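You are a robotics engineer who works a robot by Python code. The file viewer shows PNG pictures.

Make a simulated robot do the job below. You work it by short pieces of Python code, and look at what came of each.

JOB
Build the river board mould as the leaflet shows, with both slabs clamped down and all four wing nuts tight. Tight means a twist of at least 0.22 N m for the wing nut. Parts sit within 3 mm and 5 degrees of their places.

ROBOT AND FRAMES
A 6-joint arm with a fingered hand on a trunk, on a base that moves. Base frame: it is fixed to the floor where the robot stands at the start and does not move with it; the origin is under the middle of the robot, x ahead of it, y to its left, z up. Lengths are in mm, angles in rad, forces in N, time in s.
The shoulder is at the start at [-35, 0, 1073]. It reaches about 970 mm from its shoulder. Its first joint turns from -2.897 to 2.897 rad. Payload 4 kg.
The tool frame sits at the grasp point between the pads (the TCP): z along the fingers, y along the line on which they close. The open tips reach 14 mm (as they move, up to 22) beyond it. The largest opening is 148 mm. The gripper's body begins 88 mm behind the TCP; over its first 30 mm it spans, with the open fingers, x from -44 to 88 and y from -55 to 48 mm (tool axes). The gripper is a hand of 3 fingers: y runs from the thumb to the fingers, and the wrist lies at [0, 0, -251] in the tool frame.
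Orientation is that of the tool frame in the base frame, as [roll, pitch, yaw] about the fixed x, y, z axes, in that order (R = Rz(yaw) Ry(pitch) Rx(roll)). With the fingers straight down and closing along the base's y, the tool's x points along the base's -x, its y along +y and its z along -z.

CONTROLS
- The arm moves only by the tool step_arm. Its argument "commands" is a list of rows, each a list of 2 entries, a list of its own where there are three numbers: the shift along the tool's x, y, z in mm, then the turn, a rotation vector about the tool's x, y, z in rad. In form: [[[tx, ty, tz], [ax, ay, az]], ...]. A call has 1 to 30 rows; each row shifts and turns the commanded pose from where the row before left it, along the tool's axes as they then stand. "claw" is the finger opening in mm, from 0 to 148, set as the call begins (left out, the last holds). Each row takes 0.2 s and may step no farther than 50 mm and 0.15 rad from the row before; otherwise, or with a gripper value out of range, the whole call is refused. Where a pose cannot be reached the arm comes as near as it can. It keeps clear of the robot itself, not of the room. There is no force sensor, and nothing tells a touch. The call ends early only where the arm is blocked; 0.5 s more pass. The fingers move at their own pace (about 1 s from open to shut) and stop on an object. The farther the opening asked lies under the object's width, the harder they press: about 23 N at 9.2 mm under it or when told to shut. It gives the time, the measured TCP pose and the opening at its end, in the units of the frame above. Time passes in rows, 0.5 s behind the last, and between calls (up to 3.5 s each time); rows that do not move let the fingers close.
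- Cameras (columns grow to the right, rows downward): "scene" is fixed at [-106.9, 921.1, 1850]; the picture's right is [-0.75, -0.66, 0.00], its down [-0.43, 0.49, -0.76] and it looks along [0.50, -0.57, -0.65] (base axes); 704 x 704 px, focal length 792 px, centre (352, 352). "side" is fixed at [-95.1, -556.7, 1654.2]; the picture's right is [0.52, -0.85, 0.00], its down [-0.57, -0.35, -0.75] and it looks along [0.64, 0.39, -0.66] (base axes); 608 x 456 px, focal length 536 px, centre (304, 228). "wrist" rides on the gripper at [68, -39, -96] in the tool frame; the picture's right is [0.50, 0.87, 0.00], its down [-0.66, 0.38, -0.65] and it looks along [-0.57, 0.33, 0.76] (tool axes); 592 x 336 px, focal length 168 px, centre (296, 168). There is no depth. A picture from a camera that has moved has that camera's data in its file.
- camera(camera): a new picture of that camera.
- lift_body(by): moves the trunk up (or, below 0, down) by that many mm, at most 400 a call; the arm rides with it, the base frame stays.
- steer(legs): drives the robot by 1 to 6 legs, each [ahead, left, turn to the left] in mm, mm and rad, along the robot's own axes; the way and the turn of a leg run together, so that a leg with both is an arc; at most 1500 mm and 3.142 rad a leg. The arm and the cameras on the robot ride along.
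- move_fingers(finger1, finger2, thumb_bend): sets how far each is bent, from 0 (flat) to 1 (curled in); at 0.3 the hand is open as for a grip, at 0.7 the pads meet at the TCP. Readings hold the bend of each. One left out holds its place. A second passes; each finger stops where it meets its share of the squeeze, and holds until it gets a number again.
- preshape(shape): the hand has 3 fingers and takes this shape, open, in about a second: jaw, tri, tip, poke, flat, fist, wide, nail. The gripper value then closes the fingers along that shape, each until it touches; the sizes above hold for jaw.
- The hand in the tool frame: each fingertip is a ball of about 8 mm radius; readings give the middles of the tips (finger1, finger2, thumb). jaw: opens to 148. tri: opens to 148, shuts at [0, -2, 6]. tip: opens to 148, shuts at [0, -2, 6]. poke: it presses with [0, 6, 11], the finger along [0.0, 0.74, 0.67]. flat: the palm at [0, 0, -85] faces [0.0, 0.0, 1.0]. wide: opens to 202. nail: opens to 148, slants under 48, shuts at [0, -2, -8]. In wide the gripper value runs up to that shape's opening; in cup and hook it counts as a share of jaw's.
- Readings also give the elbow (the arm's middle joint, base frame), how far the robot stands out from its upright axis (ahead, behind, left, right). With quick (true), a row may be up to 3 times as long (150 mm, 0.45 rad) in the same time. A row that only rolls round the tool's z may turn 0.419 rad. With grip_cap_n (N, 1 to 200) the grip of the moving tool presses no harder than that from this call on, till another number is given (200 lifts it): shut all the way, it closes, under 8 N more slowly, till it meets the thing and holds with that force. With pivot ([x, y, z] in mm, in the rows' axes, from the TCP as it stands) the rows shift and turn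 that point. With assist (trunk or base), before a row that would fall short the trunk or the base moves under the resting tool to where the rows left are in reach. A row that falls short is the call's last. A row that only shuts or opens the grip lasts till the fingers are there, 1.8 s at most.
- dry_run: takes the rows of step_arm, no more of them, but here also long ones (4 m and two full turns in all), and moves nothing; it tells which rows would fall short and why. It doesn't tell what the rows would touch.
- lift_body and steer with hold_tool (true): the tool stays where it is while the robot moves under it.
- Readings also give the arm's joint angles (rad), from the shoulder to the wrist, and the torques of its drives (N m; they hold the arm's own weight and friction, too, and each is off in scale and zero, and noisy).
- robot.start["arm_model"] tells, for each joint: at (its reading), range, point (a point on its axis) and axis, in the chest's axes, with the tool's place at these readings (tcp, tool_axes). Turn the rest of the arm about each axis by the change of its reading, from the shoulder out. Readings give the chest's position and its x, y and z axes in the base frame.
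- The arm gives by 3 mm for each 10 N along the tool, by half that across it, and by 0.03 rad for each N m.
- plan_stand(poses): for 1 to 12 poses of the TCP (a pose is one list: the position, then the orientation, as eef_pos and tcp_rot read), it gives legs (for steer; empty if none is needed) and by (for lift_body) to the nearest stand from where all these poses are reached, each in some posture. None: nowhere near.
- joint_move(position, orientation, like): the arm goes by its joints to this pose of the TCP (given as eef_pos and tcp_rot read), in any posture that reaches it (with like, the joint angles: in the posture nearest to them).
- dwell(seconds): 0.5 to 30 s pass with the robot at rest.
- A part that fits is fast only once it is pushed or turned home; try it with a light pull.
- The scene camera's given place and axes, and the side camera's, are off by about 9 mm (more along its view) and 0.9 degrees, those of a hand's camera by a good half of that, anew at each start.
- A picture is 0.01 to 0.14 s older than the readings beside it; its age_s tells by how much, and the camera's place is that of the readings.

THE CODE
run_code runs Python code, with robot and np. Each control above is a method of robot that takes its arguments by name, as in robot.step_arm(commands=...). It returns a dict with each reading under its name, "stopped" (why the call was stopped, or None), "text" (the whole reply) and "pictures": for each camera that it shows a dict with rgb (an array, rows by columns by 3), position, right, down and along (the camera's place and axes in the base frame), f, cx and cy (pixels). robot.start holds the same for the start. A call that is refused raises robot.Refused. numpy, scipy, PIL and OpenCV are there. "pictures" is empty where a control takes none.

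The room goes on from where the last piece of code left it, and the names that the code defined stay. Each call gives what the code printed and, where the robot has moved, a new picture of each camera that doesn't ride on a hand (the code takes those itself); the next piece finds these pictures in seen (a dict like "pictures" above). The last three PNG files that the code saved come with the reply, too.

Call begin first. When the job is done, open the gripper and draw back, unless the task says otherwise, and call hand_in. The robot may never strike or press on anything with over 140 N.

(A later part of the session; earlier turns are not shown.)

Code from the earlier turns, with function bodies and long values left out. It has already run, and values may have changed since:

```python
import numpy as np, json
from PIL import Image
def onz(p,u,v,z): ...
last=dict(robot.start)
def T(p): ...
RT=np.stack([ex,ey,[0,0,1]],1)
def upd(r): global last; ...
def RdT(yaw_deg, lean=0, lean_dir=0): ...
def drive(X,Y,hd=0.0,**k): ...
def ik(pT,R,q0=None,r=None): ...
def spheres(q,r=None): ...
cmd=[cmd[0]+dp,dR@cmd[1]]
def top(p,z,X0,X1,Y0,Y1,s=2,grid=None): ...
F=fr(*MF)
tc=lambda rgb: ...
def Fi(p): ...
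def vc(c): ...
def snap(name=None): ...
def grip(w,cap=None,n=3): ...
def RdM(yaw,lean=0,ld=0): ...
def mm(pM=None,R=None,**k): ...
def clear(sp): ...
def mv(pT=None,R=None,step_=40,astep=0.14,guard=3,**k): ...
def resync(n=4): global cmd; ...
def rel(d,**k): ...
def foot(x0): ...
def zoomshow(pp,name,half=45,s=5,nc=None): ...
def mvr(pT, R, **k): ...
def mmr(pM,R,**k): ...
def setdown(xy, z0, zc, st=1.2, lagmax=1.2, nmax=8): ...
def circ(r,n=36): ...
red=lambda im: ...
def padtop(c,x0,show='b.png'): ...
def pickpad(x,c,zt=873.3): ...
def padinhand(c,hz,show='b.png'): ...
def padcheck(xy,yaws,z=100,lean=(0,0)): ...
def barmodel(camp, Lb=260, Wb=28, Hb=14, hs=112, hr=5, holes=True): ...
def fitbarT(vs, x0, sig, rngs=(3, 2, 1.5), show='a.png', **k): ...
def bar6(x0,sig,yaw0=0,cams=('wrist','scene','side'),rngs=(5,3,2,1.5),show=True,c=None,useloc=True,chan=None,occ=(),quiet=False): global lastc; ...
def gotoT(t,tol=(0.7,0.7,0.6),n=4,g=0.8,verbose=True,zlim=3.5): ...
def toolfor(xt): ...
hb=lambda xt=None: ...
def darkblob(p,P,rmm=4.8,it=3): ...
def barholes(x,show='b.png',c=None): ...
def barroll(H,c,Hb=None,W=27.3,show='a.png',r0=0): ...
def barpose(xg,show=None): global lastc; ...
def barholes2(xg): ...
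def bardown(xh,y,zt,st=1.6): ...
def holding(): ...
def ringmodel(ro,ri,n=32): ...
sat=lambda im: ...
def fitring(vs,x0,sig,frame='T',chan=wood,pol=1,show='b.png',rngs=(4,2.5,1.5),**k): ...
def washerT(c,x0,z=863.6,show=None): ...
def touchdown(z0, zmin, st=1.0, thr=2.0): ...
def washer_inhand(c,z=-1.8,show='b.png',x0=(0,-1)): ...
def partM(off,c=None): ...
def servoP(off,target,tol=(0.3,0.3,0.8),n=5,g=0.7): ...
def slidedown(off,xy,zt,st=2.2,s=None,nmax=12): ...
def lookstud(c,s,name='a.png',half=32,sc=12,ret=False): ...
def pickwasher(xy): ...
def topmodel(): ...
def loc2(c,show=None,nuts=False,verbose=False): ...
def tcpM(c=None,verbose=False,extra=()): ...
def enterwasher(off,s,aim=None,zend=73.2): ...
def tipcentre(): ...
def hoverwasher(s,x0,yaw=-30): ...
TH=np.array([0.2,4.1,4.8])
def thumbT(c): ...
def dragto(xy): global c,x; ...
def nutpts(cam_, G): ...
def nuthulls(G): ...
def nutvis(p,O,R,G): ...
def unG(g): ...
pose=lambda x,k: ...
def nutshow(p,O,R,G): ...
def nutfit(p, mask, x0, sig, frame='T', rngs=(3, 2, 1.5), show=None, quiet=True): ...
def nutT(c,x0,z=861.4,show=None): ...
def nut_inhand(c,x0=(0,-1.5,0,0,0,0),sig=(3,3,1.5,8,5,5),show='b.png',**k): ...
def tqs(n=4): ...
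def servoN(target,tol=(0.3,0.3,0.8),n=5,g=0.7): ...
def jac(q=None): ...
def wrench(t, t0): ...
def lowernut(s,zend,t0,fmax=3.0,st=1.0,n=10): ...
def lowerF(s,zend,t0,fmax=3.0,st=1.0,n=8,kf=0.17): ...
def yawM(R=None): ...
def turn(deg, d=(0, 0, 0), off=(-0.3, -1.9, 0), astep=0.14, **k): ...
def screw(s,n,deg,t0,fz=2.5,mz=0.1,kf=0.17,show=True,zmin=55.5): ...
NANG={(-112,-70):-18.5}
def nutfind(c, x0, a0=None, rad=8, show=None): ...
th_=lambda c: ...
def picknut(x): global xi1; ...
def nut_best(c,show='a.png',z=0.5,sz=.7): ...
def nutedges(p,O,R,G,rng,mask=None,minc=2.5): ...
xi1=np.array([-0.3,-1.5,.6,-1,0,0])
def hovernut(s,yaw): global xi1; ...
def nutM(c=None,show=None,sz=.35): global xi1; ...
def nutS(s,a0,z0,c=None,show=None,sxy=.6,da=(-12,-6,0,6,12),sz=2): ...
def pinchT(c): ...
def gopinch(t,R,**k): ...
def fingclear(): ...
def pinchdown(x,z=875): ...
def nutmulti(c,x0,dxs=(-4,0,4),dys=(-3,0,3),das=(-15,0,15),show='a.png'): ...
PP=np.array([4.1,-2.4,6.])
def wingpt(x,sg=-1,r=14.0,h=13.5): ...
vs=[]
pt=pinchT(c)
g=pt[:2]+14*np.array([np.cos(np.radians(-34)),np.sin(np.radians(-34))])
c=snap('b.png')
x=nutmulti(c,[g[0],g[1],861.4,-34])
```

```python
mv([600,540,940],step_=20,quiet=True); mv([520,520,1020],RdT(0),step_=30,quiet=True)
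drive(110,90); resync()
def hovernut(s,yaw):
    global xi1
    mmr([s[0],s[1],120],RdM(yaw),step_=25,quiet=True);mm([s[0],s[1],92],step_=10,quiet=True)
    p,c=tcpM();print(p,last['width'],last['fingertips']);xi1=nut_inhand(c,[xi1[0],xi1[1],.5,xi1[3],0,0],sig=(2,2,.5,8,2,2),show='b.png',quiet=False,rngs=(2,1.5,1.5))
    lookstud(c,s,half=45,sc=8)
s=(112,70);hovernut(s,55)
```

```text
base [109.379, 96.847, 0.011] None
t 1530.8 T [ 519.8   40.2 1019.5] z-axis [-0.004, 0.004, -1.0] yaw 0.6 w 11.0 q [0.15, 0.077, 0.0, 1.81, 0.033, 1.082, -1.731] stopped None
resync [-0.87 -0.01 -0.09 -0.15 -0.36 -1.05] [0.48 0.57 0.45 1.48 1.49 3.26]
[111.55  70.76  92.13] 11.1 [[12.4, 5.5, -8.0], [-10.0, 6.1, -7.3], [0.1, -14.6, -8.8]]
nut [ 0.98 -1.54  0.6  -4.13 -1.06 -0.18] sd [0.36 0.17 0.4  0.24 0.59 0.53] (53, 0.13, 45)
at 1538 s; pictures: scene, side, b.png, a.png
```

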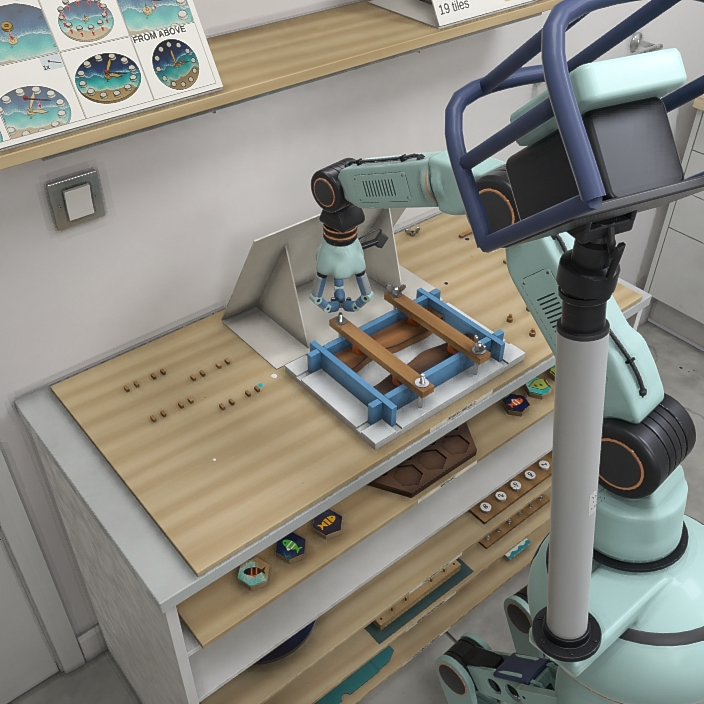

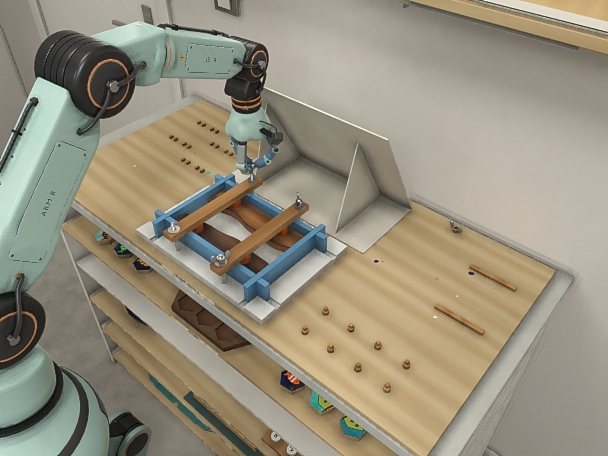

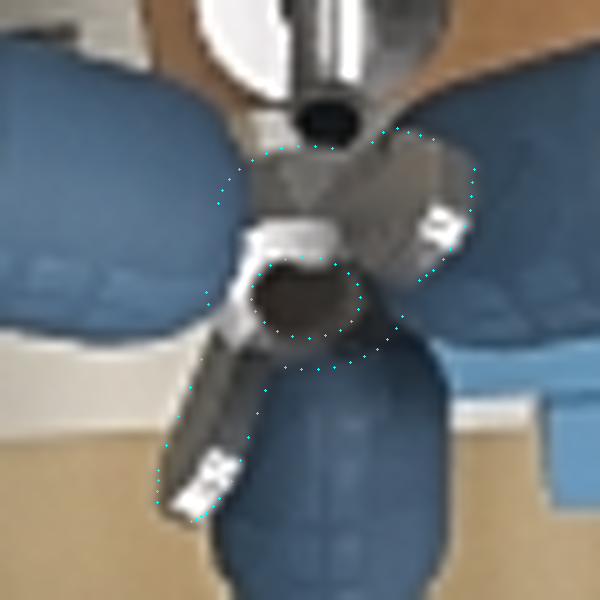

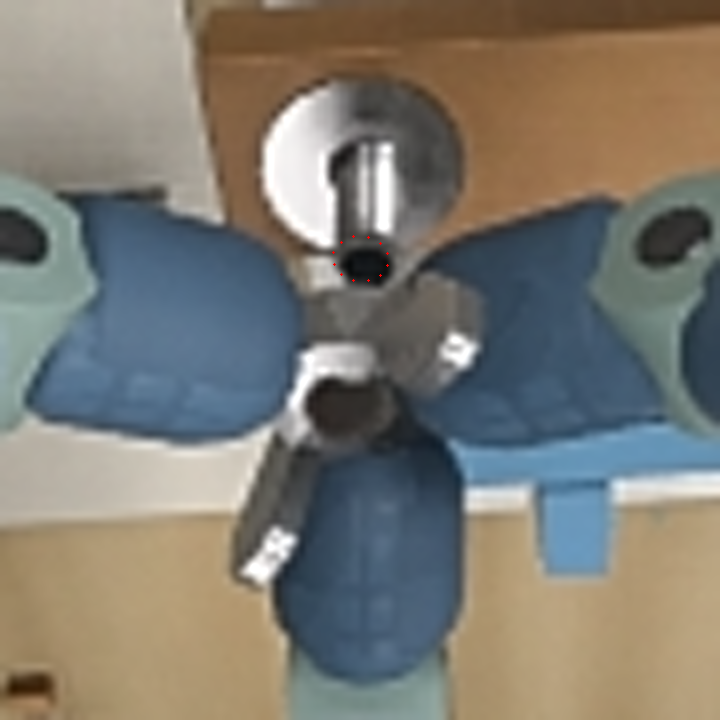

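```python
def studseen(s,n=2):
    out=[]
    for k in range(n):
        p_,c=tcpM();p=vc(c);uv=darkblob(p,F([s[0],s[1],75.8]),rmm=3.0,it=4);out.append(Fi(onz(p,uv[0],uv[1],877.5+75.8))[:2])
    print('stud seen',out);return np.mean(out,0)
aim=studseen(s);aim=np.array(s)+np.clip(aim-s,-1,1)*.7
p,c=servoN([aim[0],aim[1],78.5]);t0=tqs(6)
p,c,w=lowernut(aim,73.5,t0,n=7)
if w[2]<3: p,c,w=lowerF(s,58,t0,fmax=3.0,n=12,st=1.3)
```

```text
stud seen [array([111.49,  70.78]), array([111.46,  70.79])]
  nut [112.28  69.05  91.54] inhand [ 1.   -1.59  0.59 -4.13 -0.9  -0.18]
  nut [112.5   70.43  78.49] inhand [ 0.91 -1.5   0.66 -4.19 -1.1  -0.12]
  nut [112.45  70.37  78.85] inhand [ 0.91 -1.53  0.63 -4.12 -0.99 -0.24]
  nut [111.64  71.19  78.79] inhand [ 0.85 -1.56  0.64 -4.2  -0.81  0.06]
  nut [111.74  69.68  78.73] inhand [ 0.91 -1.57  0.66 -4.15 -0.84 -0.12]
  nut [110.92  70.44  78.55] inhand [ 0.81 -1.51  0.75 -4.19 -0.88 -0.09]
  nut [111.6   71.2   77.66] cmdz 78.0 F [ 0.08  0.07 -0.05 -0.01] inhand [ 0.82 -1.57  0.63 -4.16 -0.84  0.02] 11.1
  nut [111.04  70.34  76.64] cmdz 77.0 F [ 0.   -0.03  0.13 -0.  ] inhand [ 0.75 -1.53  0.76 -4.21 -0.83  0.1 ] 11.1
  nut [111.64  69.99  75.65] cmdz 76.0 F [-0.25  0.35  0.55  0.01] inhand [ 0.77 -1.5   0.65 -3.94 -1.13  0.36] 11.1
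  nut [112.12  70.86  75.04] cmdz 75.0 F [-0.7   0.31  1.1  -0.01] inhand [ 0.64 -1.39  0.66 -3.79 -1.67  0.56] 11.1
  nut [112.23  70.83  73.92] cmdz 74.0 F [-0.33  0.76  0.87 -0.  ] inhand [ 0.6  -1.54  0.73 -3.86 -0.96  0.67] 11.1
  nut [111.46  70.52  72.98] cmdz 73.0 F [-0.17  1.18  0.59 -0.03] inhand [ 0.54 -1.45  0.61 -3.64 -1.28  0.92] 11.1
  nut [111.58  70.58  71.35] cmd [110.41  71.74  71.66] F [-0.08  0.72  0.79 -0.01] inhand [ 0.48 -1.57  0.77 -3.9  -0.54  0.89] 11.1
  nut [112.16  71.2   69.87] cmd [110.4   71.87  70.36] F [0.07 0.13 0.06 0.02] inhand [ 0.74 -1.65  0.7  -4.13 -0.42  0.39] 11.1
  nut [112.05  71.25  68.79] cmd [110.41  71.89  69.06] F [0.08 0.02 0.46 0.01] inhand [ 0.83 -1.63  0.62 -4.13 -0.61  0.35] 11.1
  nut [112.17  71.18  66.97] cmd [110.43  71.89  67.76] F [ 0.04  0.01  0.44 -0.  ] inhand [ 0.82 -1.73  0.81 -3.46  0.25  0.23] 11.1
  nut [112.08  71.12  65.94] cmd [110.43  71.89  66.46] F [ 0.01  0.07  0.13 -0.  ] inhand [ 0.83 -1.58  0.81 -3.37 -0.16 -0.07] 11.1
  nut [112.06  71.06  64.96] cmd [110.43  71.9   65.16] F [ 0.02  0.07  0.62 -0.  ] inhand [ 0.93 -1.59  0.31 -3.36 -0.78  0.37] 11.1
  nut [111.88  70.78  63.55] cmd [110.44  71.92  63.86] F [-1.15  0.22  0.58 -0.04] inhand [ 0.95 -1.29  0.57 -3.11 -0.31 -0.25] 11.3
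  nut [111.66  70.56  61.97] cmd [110.24  71.95  62.56] F [-1.46  0.42  0.35 -0.01] inhand [ 1.2  -1.57  0.7  -3.21  1.09 -0.51] 11.3
  nut [111.71  70.85  61.66] cmd [109.99  72.02  61.26] F [-0.29  0.1   2.26 -0.  ] inhand [ 0.88 -1.57  0.58 -3.47  1.   -0.19] 11.4
  nut [111.87  71.55  61.4 ] cmd [109.94  72.04  59.96] F [-0.05 -0.2   4.87 -0.01] inhand [ 0.05 -1.26  0.44 -3.66  0.4   0.53] 11.3
at 1568 s; pictures: scene, side, a.png
```

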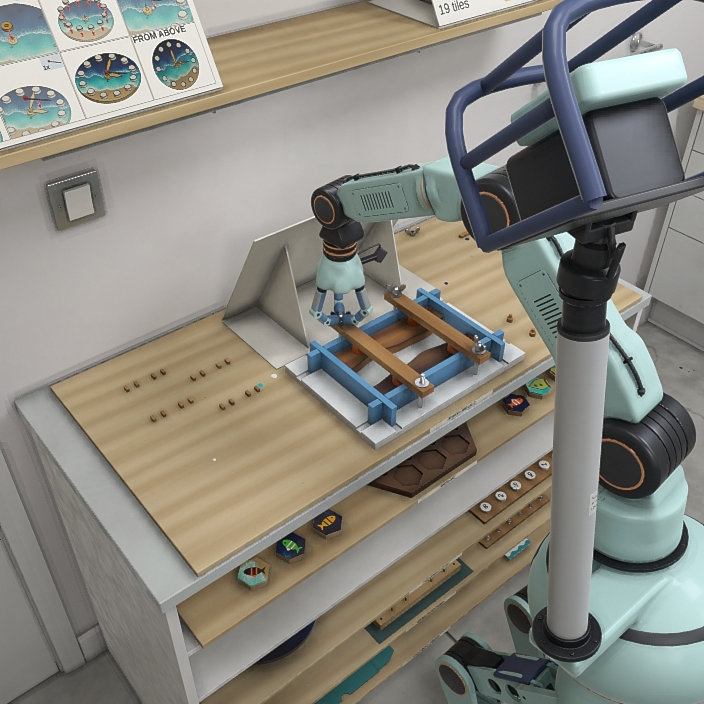

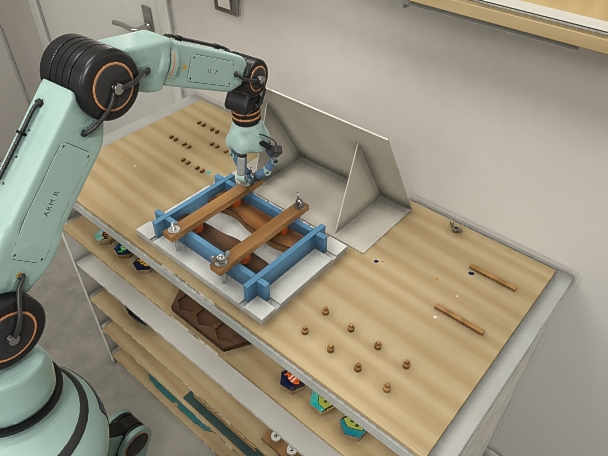

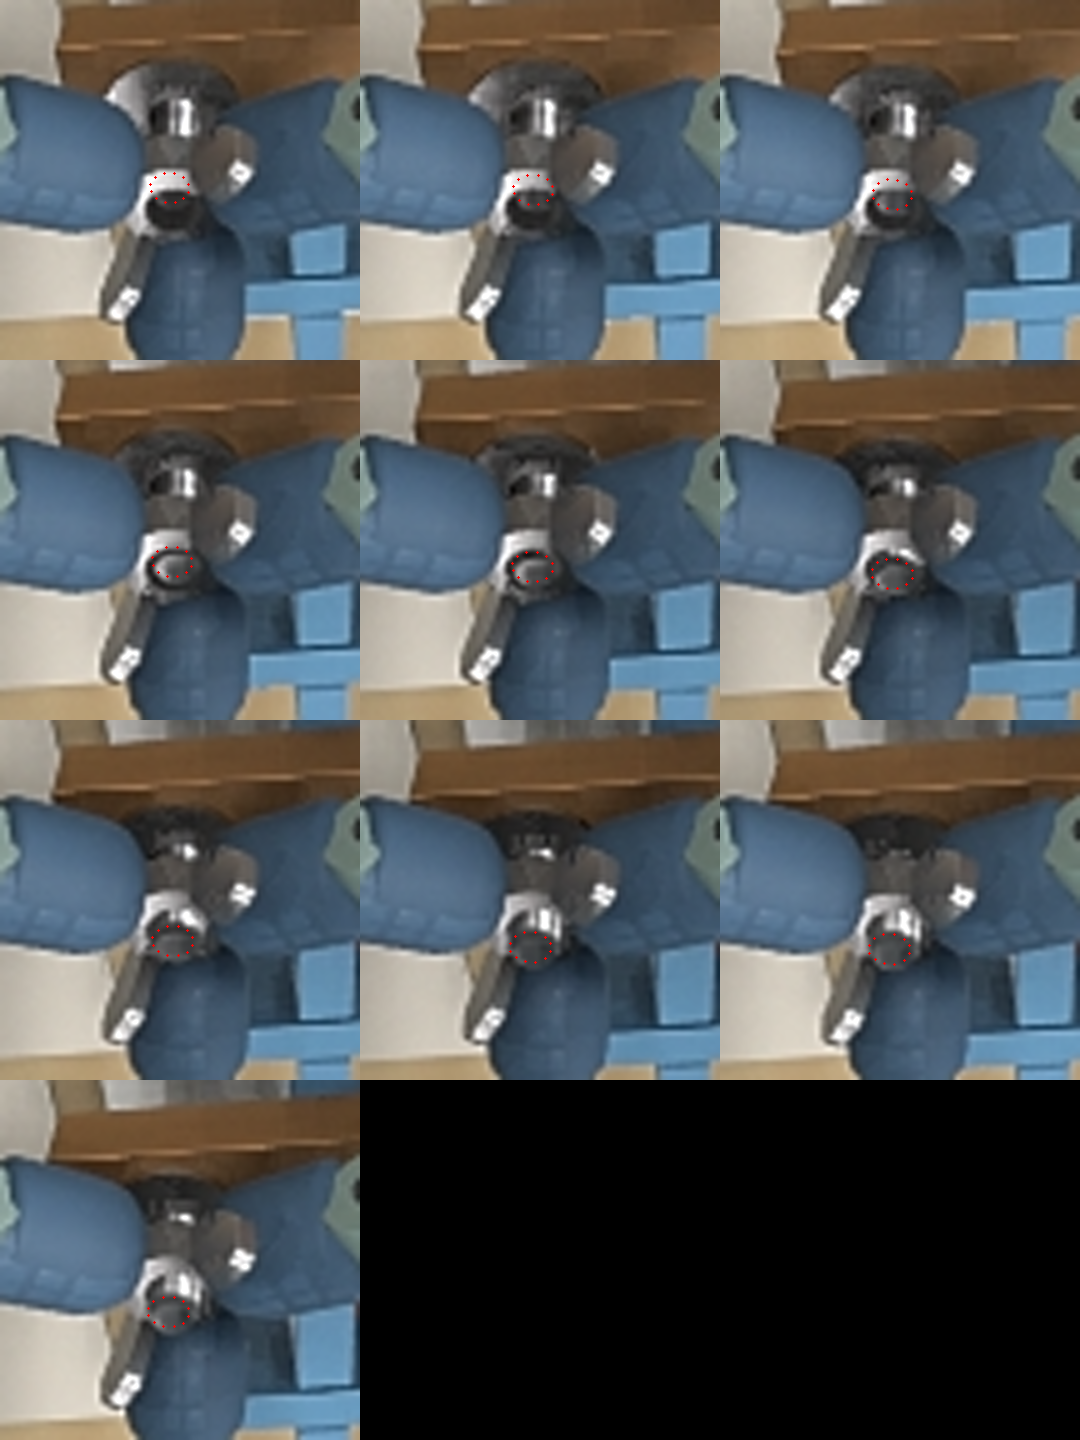

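```python
p,c,w=screw(s,6,31,t0)
for k in range(4):
    rel([0,0,0.9],step_=2);w=wrench(tqs(3),t0);p,c=nutM();print(p,Fi(cmd[0]),w,xi1)
    if w[2]<-2.0: break
yw=yawM();grip(46,200);rel([0,0,4],step_=4)
x,c=nutS(s,yw+10,60.5,show='b.png',da=(-3,0,3));print(yw,x,nutfit.q);NANG[s]=x[3]
rel([0,0,35],step_=10)
```

```text
yaw 24 nut [110.41  72.36  60.64] cmd [110.59  72.79  60.34] F [ 2.38 -3.06  3.06  0.04] inhand [ 0.28 -1.39  0.71 -1.47] 12.5
  yaw -7 nut [111.9   73.    60.59] cmd [111.98  72.58  60.42] F [ 0.58 -1.05  3.56  0.02] inhand [ 0.45 -3.9  -1.81  0.26] 11.3
  yaw -38 nut [113.47  71.96  59.87] cmd [113.07  72.16  60.58] F [-1.23 -0.23  1.81  0.02] inhand [ 0.49 -1.75 -0.89  0.01] 12.2
  yaw -69 nut [114.15  72.62  59.68] cmd [113.6   71.4   60.48] F [-1.33 -2.    1.34 -0.  ] inhand [ 0.69 -4.24 -0.19  0.09] 11.7
  yaw -100 nut [115.38  70.76  60.  ] cmd [113.63  70.06  60.3 ] F [ 0.44 -0.22  0.55  0.01] inhand [ 0.27 -2.5  -1.7   2.02] 11.8
  yaw -131 nut [114.53  68.48  60.17] cmd [113.41  69.04  60.01] F [ 0.68 -1.31  3.42  0.05] inhand [ 0.38 -3.29 -1.07  2.16] 11.8
[114.6   68.75  60.69] [113.41  69.04  60.91] [ 0.87 -0.42  1.21  0.03] [-0.31  1.38  0.3  -2.84 -0.7   2.23]
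[115.12  69.2   60.89] [113.41  69.04  61.81] [ 0.41 -0.06 -1.53  0.03] [ 0.28  1.41  0.62 -3.22 -2.    0.53]
[114.9   69.71  61.29] [113.41  69.04  62.71] [ 0.11 -0.01 -3.08  0.01] [ 0.29  0.55  0.66 -2.66 -0.22 -1.71]
grip 48.1 [[26.6, 16.9, -8.2], [-27.4, 16.3, -8.1], [0.3, -30.6, -7.5]] 
-130.99999999999815 [ 111.91   70.74   62.72 -121.64   -0.22   -0.1 ] (47, 0.21, 33)
at 1590 s; pictures: scene, side, a.png, b.png
```

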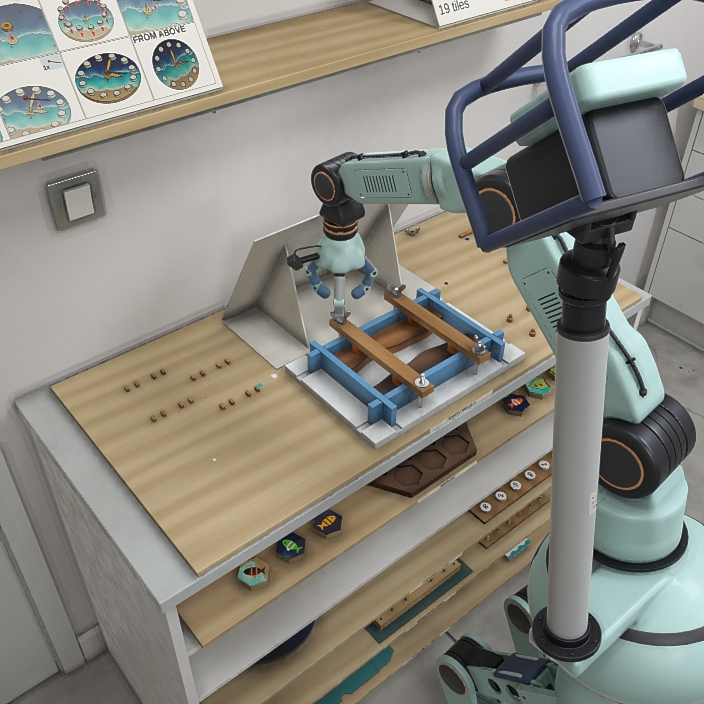

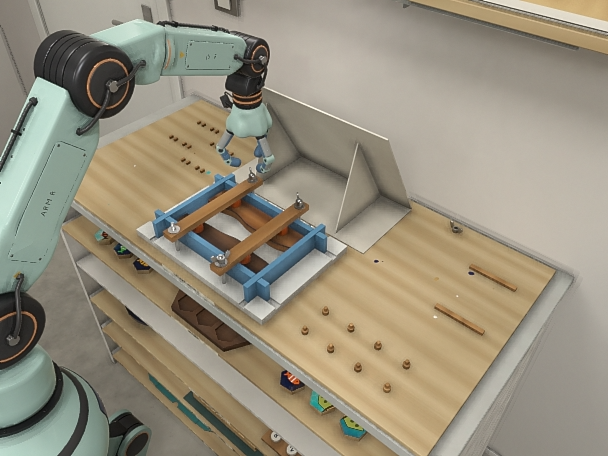

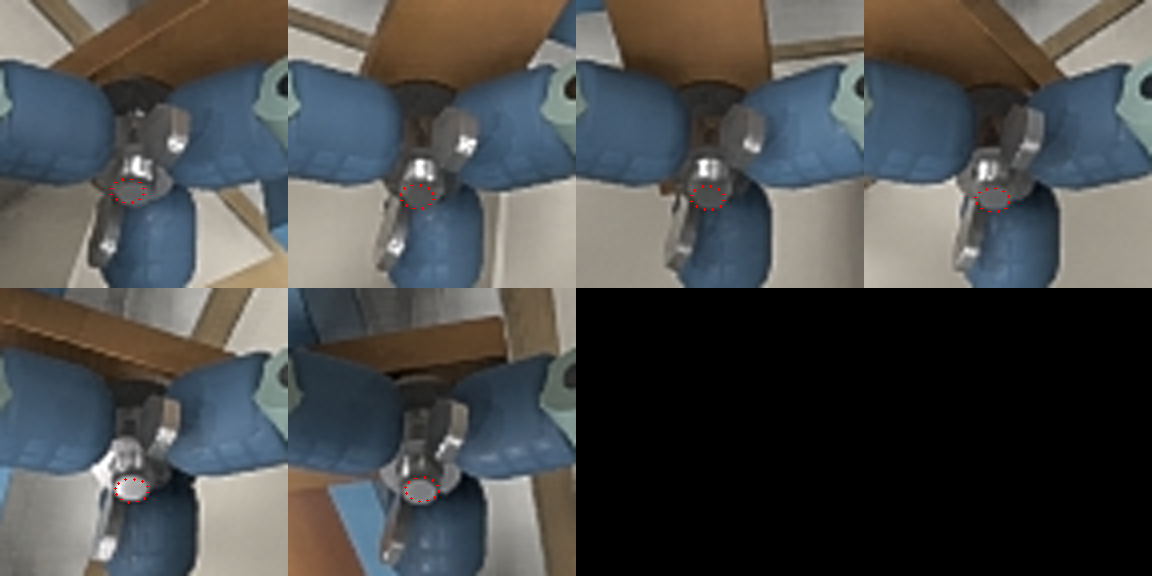

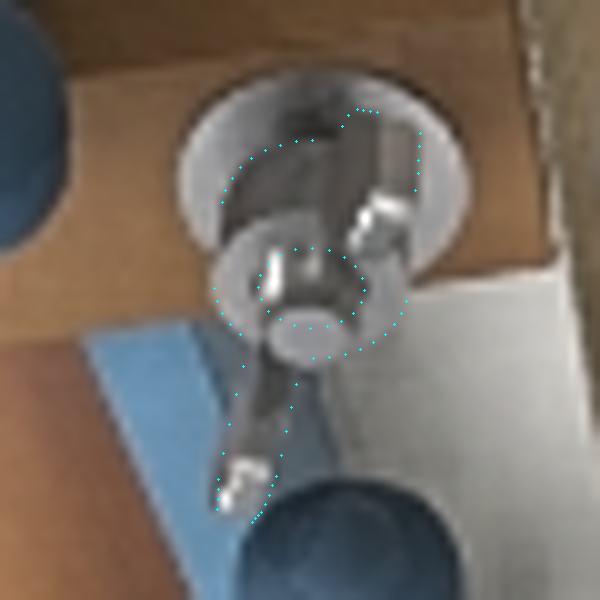

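```python
mmr([80,70,140],RdM(-100),quiet=True);mvr([520,90,1020],RdT(-30),quiet=True)
drive(116,-262);resync()
upd(robot.preshape(shape='jaw'));grip(60,200)
mv([700,-255,960],RdT(-30,10,0),quiet=True);mv([850,-242,915],RdT(-30,28,0));c=snap('b.png')
Image.fromarray(top(vc(c),862,780,960,-340,-140,s=4,grid=20)).save('a.png')
```

```text
base [117.181, -270.684, 0.02] None
t 1597.5 T [ 529.2 -269.5 1021.4] z-axis [0.002, 0.002, -1.0] yaw -29.8 w 48.1 q [0.024, 0.063, 0.0, 1.822, 0.005, 1.075, -1.058] stopped None
resync [-0.3  -1.62 -1.65 -0.59 -0.93 -0.8 ] [0.23 0.37 0.28 1.11 2.   2.48]
grip 59.9 [[31.6, 18.3, 6.8], [-32.0, 19.1, 5.9], [-0.3, -38.4, 5.1]] 
mv [ 850. -242.  915.] err [0.24 1.29 2.  ] [3.14 3.57 3.59] w 60.3 q [-0.03, 0.75, 0.0, 1.06, -0.03, 0.68, -0.99]
at 1608 s; pictures: scene, side, b.png, a.png
```

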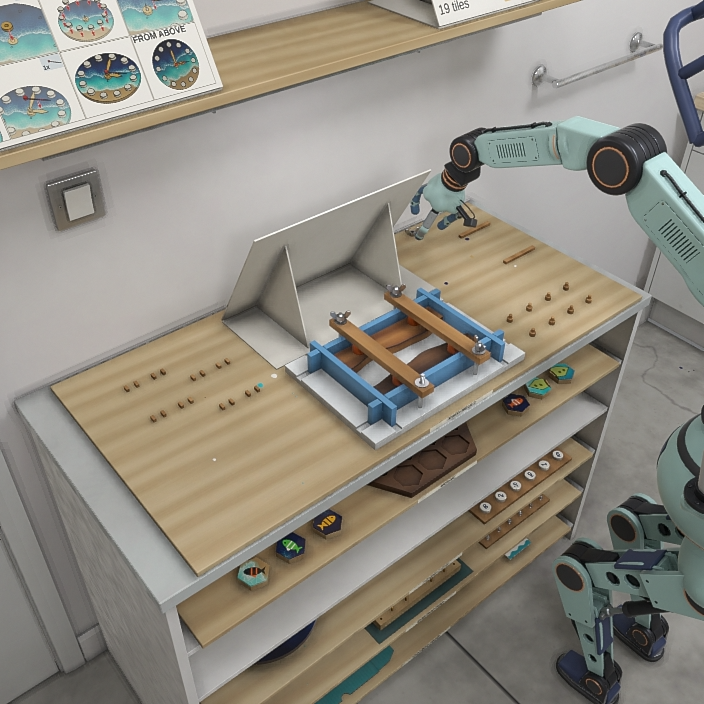

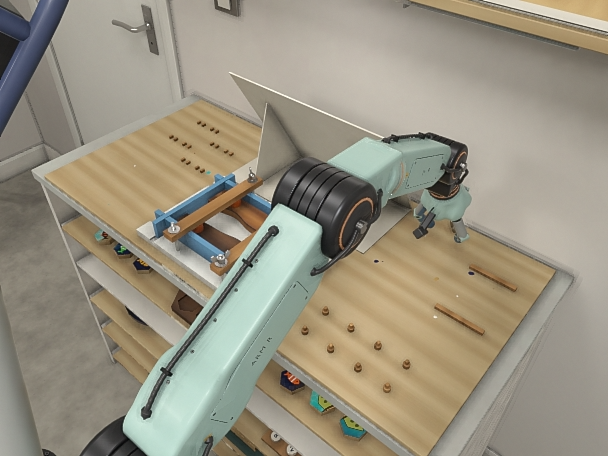

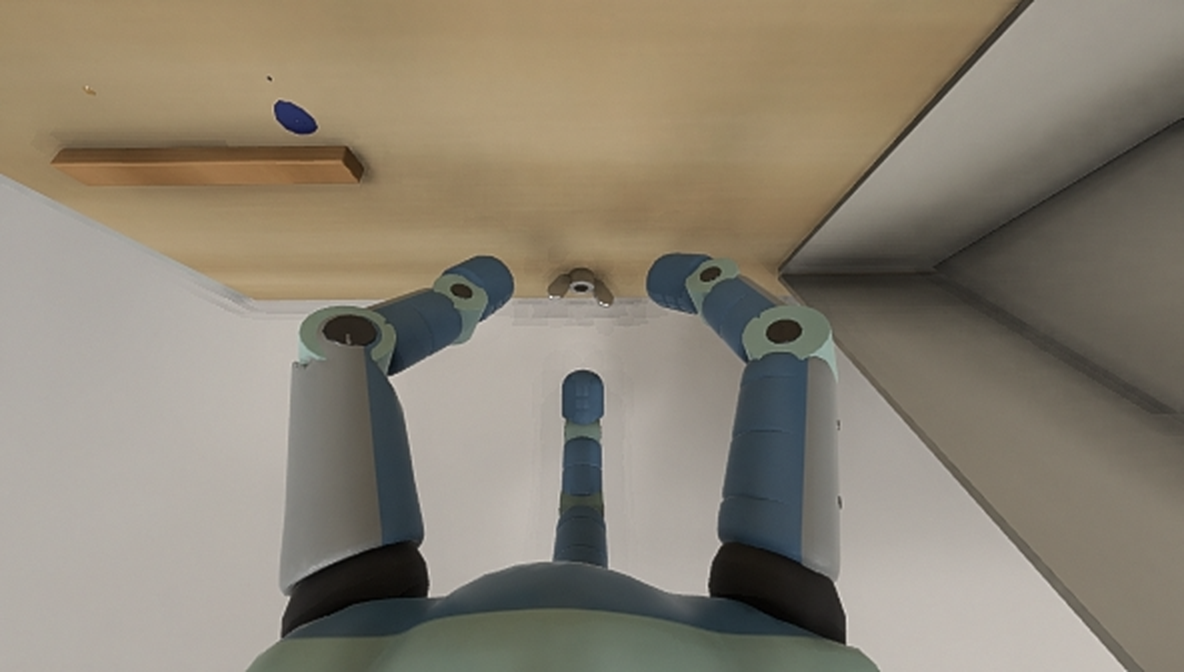

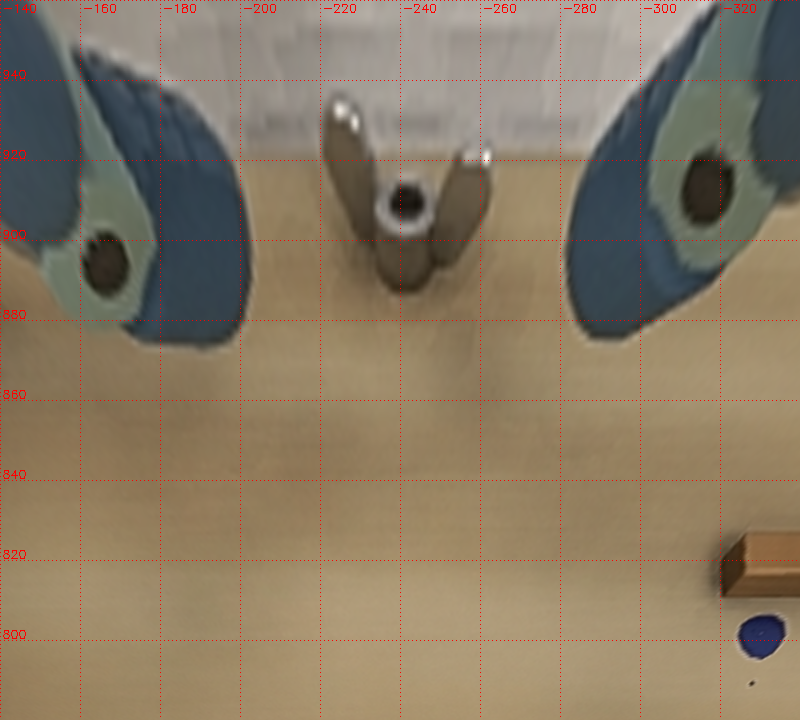

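```python
x=nutmulti(c,[895,-241,861.4,68],das=(-8,0,8),show='a.png');print(x,nutfit.q)
mv([820,-245,940],quiet=True)
r=upd(robot.preshape(shape='poke'));print(r['fingertips'],r['bend'],TH)
for yw,l in ((40,28),(40,32),(50,32),(30,30)):
    R_=RdT(yw,l,0);tp=np.array([914,-244,872.])-(RT.T@R_)@TH
    q,e=ik(tp,R_,np.array(last['joint angles']));print(yw,l,round(e,1),q,clear(spheres(q)),[np.round(tp+RT.T@R_@np.array(t)).tolist() for t in r['fingertips']])
mv([830,-245,930],RdT(40,32,0));c=snap('b.png')
```

```text
[ 894.57 -241.29  861.39   71.36   -0.01    0.28] (87, 0.15, 70)
[[15.5, 7.5, -31.5], [-14.5, 9.0, -32.3], [-1.0, 2.4, 4.9]] [0.78, 0.78, 0.92] [0.2 4.1 4.8]
40 28 0.0 [-0.01  1.1   0.    0.46 -0.02  0.92 -2.23] {'card': (67, 'fore'), 'wall': (-1, 'hand-55'), 'shelf': (202, 'fore')} [[885.0, -251.0, 898.0], [904.0, -231.0, 909.0], [916.0, -245.0, 873.0]]
40 32 0.0 [-0.01  1.    0.    0.7  -0.03  0.71 -2.22] {'card': (67, 'hand-251'), 'wall': (3, 'hand-55'), 'shelf': (194, 'fore')} [[883.0, -251.0, 895.0], [901.0, -231.0, 908.0], [916.0, -245.0, 873.0]]
50 32 0.0 [-0.01  1.    0.    0.69 -0.03  0.71 -2.39] {'card': (67, 'hand-251'), 'wall': (2, 'hand-55'), 'shelf': (194, 'fore')} [[884.0, -254.0, 896.0], [899.0, -230.0, 906.0], [916.0, -244.0, 873.0]]
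30 30 0.0 [-0.01  1.04  0.    0.61 -0.02  0.8  -2.05] {'card': (67, 'fore'), 'wall': (1, 'hand-55'), 'shelf': (196, 'fore')} [[883.0, -249.0, 896.0], [904.0, -232.0, 909.0], [916.0, -245.0, 873.0]]
mv [ 830. -245.  930.] err [ 0.19 -0.02  1.  ] [-2.43 -1.    6.2 ] w 0.0 q [-0.02, 0.63, 0.0, 1.27, -0.05, 0.5, -2.2]
at 1613 s; pictures: scene, side, a.png, b.png
```

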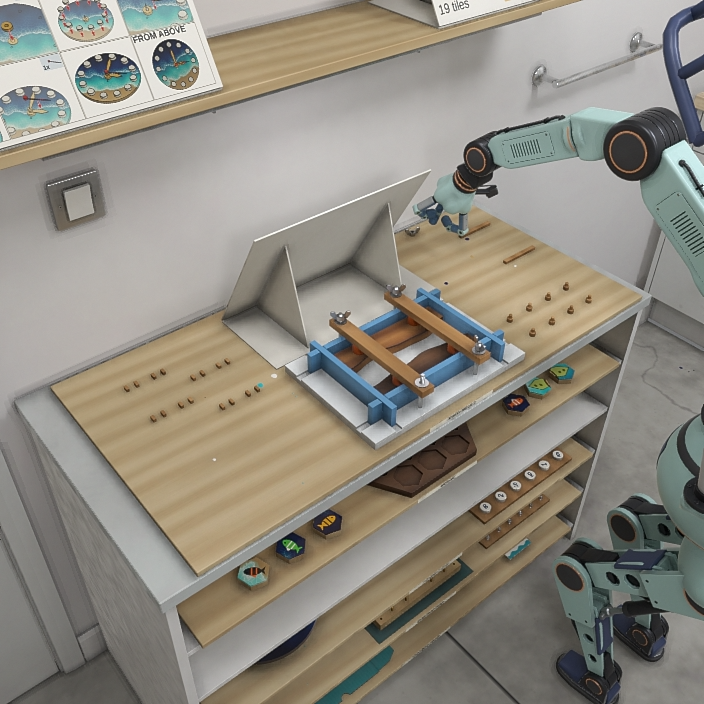

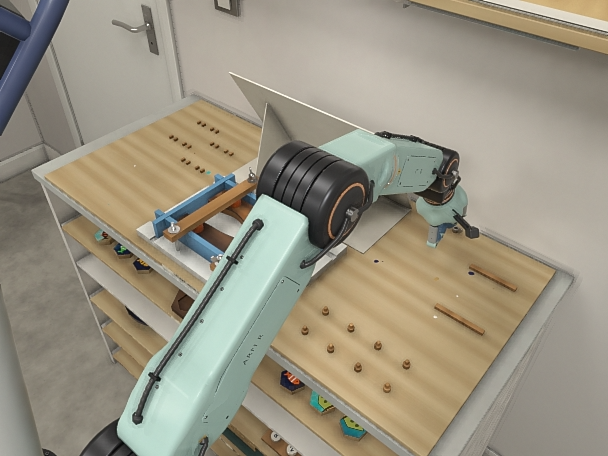

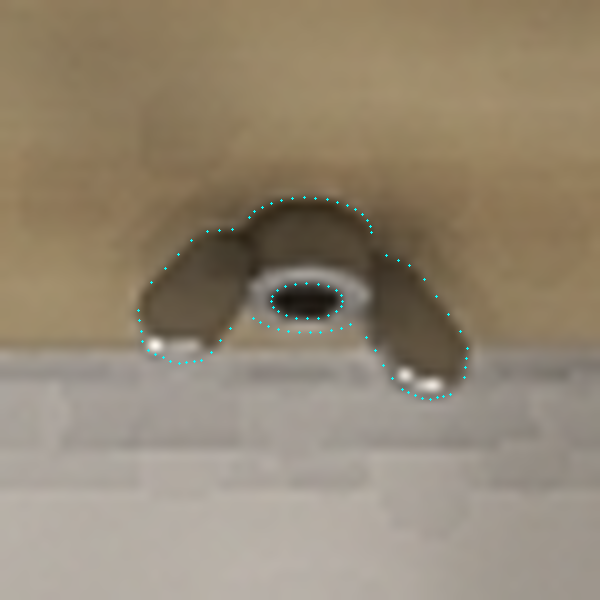

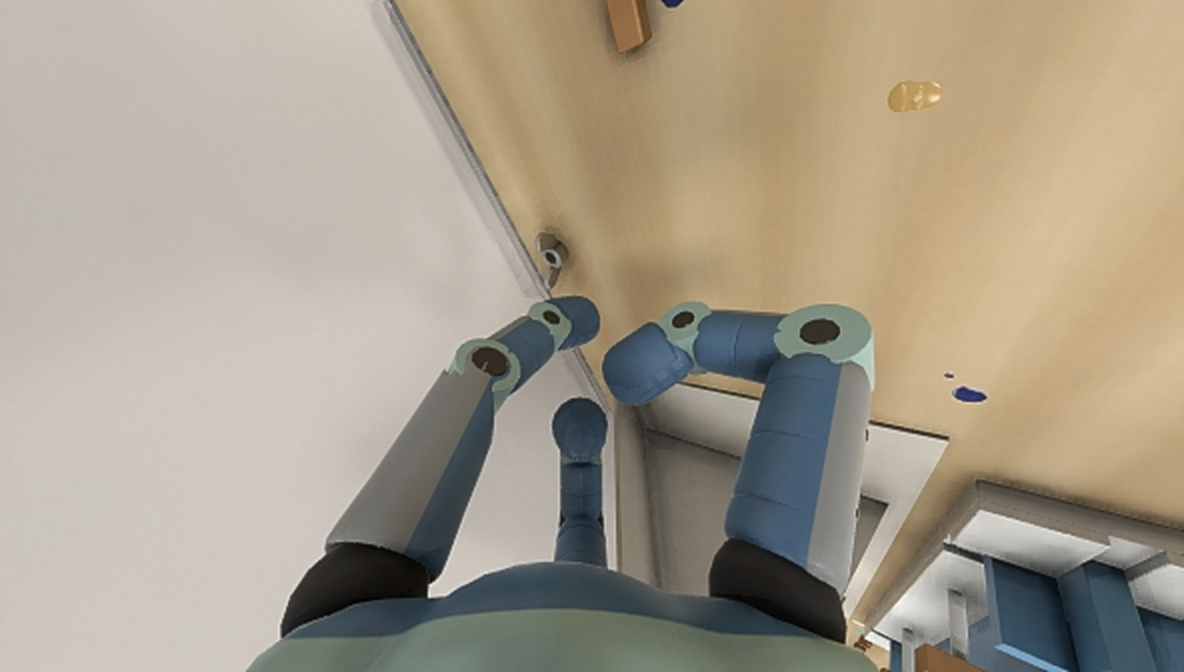

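```python
TH=np.array([-0.4,3.2,4.9]);Rp=RdT(40,32,0)
def gothumb(t,**k): return mv(np.array(t)-(RT.T@cmd[1])@TH,guard=-6,quiet=True,**k)
gothumb([890,-245,900],step_=15);c=snap();x=nutmulti(c,x,dxs=(-2,2),dys=(-2,2),das=(0,),show=None);print(x,nutfit.q,thumbT(c))
t0=tqs(4);tg=x[:2]+19.5*np.array([np.cos(np.radians(-14)),np.sin(np.radians(-14))])
gothumb([tg[0],tg[1],896],step_=6);c=snap();print(thumbT(c),wrench(tqs(3),t0),last['fingertips'])
gothumb([tg[0],tg[1],882],step_=4);c=snap('b.png');w=wrench(tqs(3),t0);x=nutmulti(c,x,dxs=(-2,2),dys=(-2,2),das=(0,));print(x,nutfit.q,thumbT(c),w)
```

```text
[ 895.04 -242.08  861.4    71.42    0.15   -0.32] (61, 0.17, 50) [ 889.55 -244.44  900.49]
[ 913.74 -247.23  896.23] [ 0.84  0.24 -1.47 -0.02] [[15.8, 10.6, -32.4], [-15.2, 9.0, -32.2], [0.1, 0.5, 5.4]]
[ 895.39 -244.99  861.4    71.56    0.1     0.05] (29, 0.32, 20) [ 913.43 -245.75  882.91] [ 0.9   0.07 -1.17 -0.  ]
at 1620 s; pictures: scene, side, b.png, a.png
```

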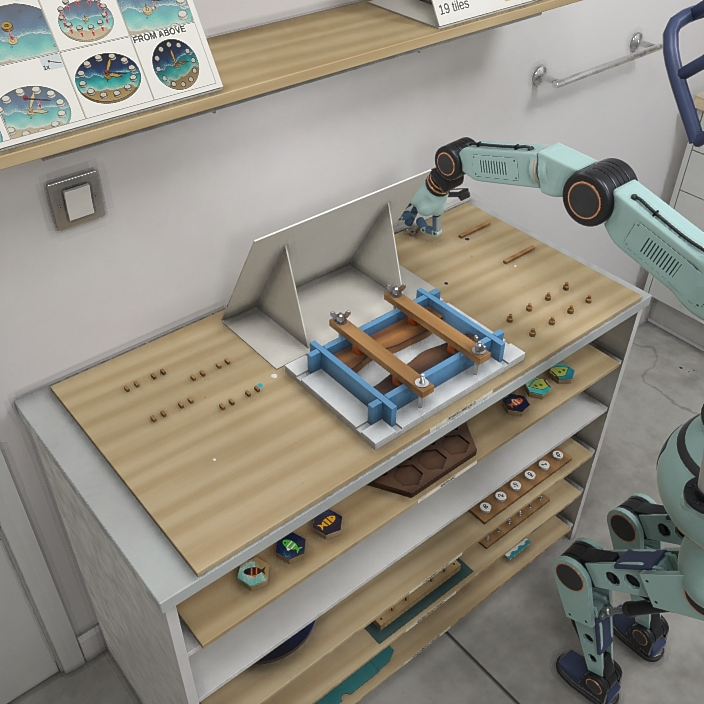

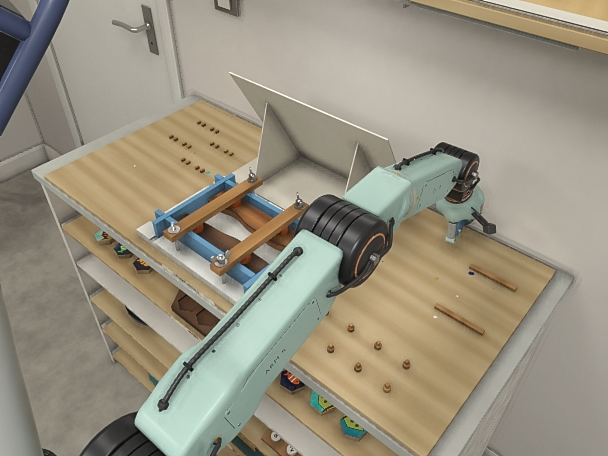

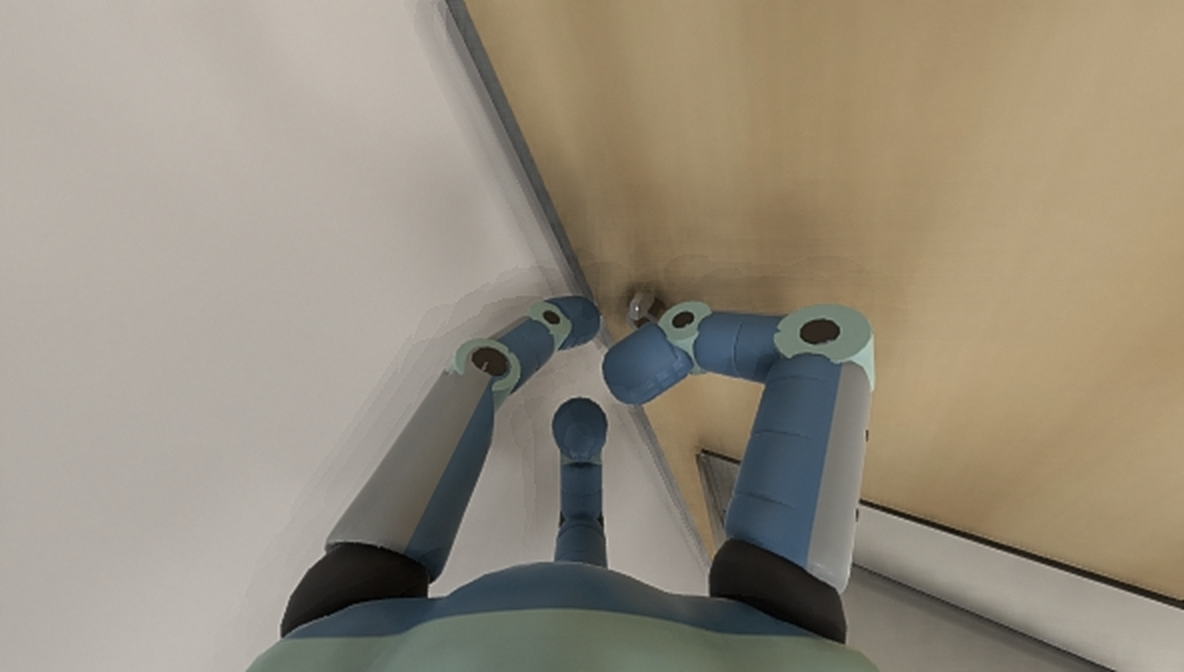

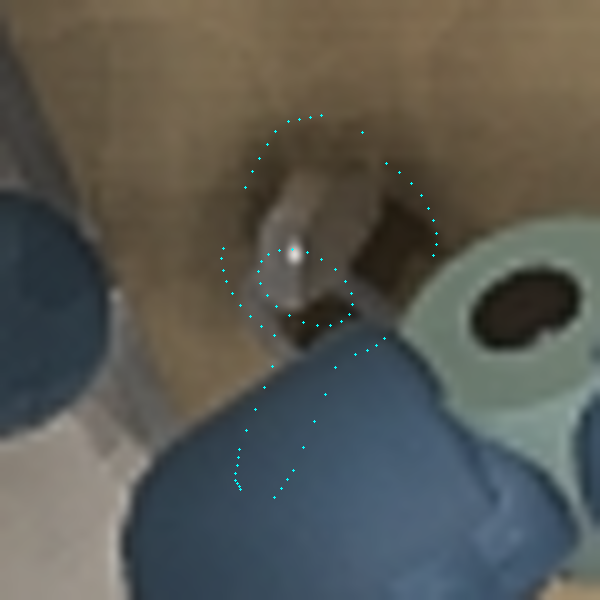

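```python
t0=tqs(4);x=np.array([895,-241.8,861.4,71.4,0,0])
mv(T(cmd[0])+[0,-0.5,-6],guard=-6,quiet=True,step_=3);c=snap();print(thumbT(c),wrench(tqs(2),t0))
mv(T(cmd[0])+[0,0,872.3-thumbT(c)[2]],guard=-6,quiet=True,step_=2);c=snap();w=wrench(tqs(3),t0);print(thumbT(c),w)
vs=[];u=np.array([np.cos(np.radians(167)),np.sin(np.radians(167)),0])
if w[2]<3:
    for k in range(4):
        vs.append((tc(c['rgb']),np.array([[12,6,0.]])))
        mv(T(cmd[0])+u*10,guard=-6,quiet=True,step_=2.5);c=snap();print(thumbT(c),wrench(tqs(2),t0))
    vs.append((tc(c['rgb']),np.array([[12,6,0.]])))
    tb=thumbT(c);mv(T(cmd[0])-u*5,guard=-6,quiet=True,step_=2.5);mv(T(cmd[0])+[0,0,26],guard=-6,quiet=True,step_=6);mv(T(cmd[0])+[-24,0,2],guard=-6,quiet=True,step_=10)
    c=snap();x=nutmulti(c,np.r_[tb[:2]+14.5*u[:2],861.4,71],show='b.png');print(x,nutfit.q)
    zoomshow(vs,'a.png',half=45,s=4,nc=3)
```

```text
[ 914.4  -246.65  876.72] [-0.24  0.23  0.31  0.  ]
[ 913.92 -247.64  872.34] [ 0.07 -0.03  0.83 -0.02]
[ 905.47 -244.76  871.68] [ 0.51 -0.14  0.01 -0.01]
[ 894.46 -242.45  872.07] [-0.04 -0.15  0.99  0.  ]
[ 885.7  -239.31  872.53] [ 0.4  -0.65  3.88 -0.01]
[ 874.82 -238.66  871.93] [0.18 0.36 4.62 0.  ]
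[ 861.64 -232.93  861.4    70.85   -0.24   -0.1 ] (56, 0.35, 31)
at 1636 s; pictures: scene, side, b.png, a.png
```

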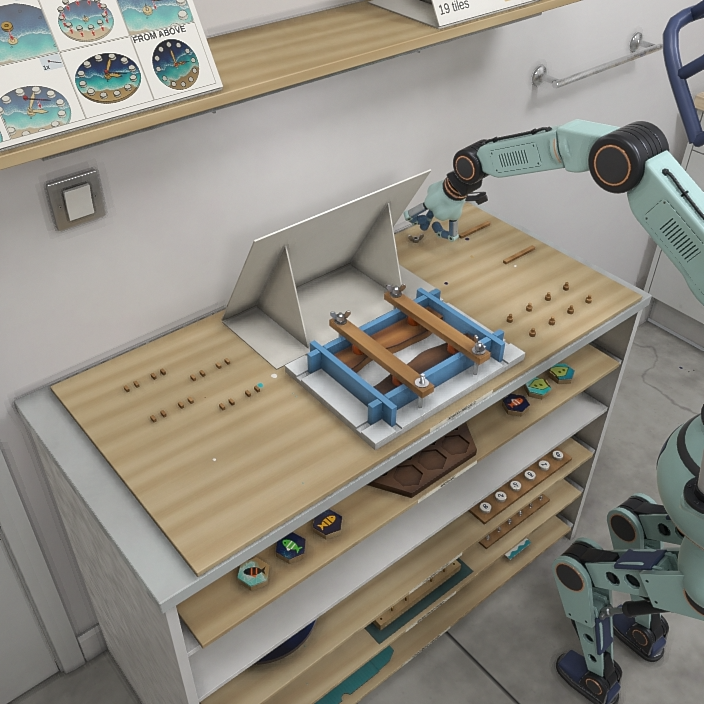

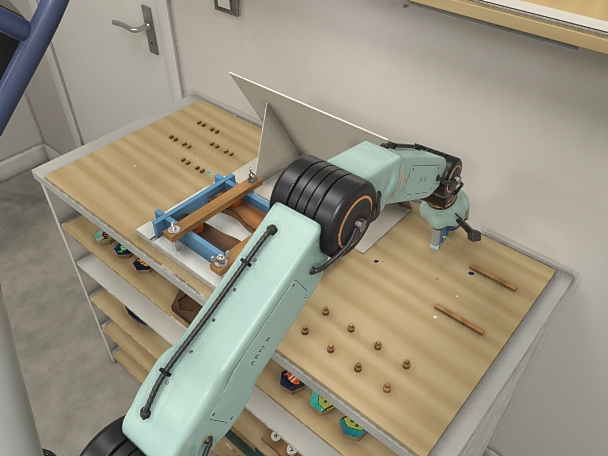

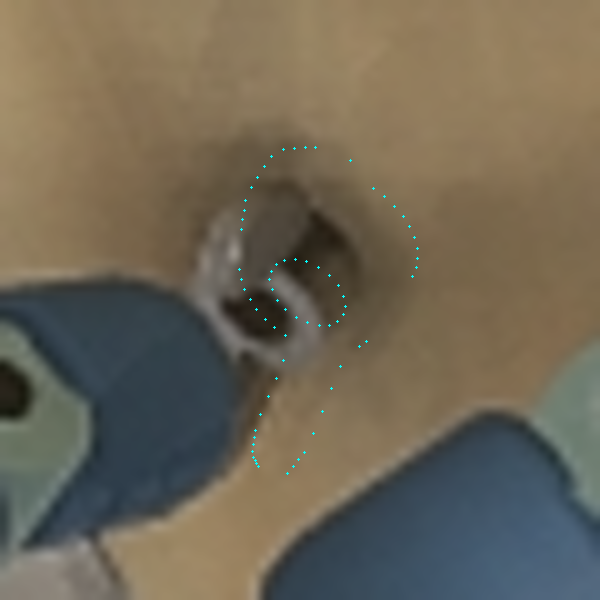

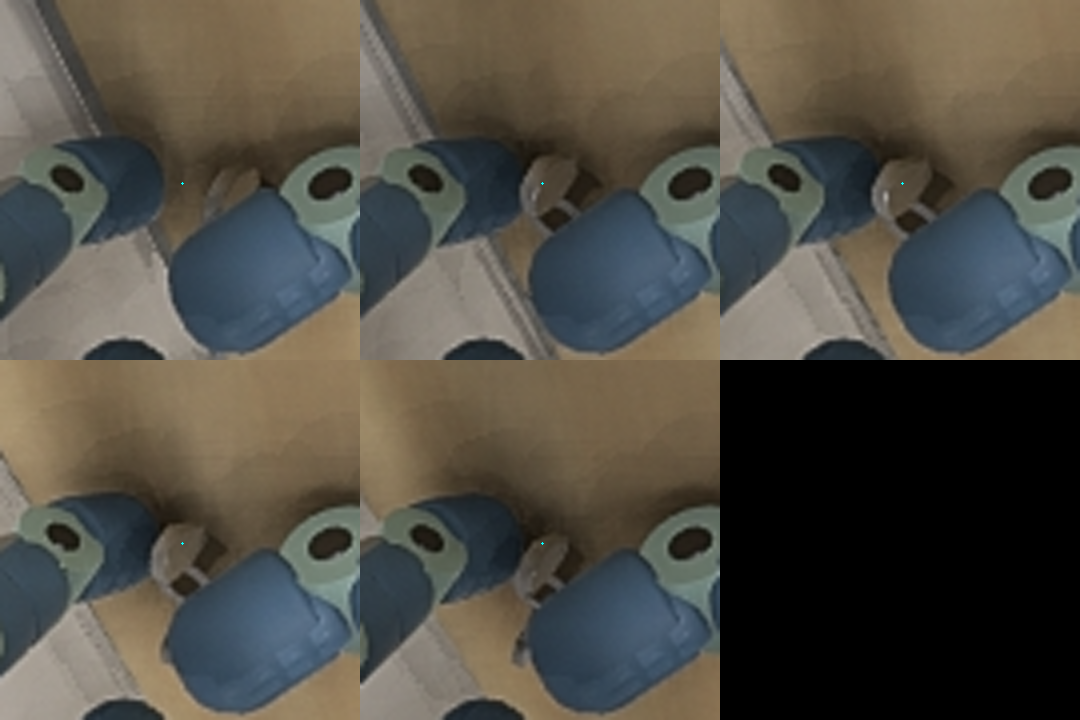

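```python
mv([835,-250,915],quiet=True);c=snap()
x=nutmulti(c,[866,-228,861.4,71],dxs=(-4,0,4),dys=(-4,0,4),das=(-10,0,10),show='b.png');print(x,nutfit.q)
```

```text
[ 869.6  -228.76  861.4    63.14    0.11   -0.11] (38, 0.18, 29)
at 1637 s; pictures: scene, side, b.png
```

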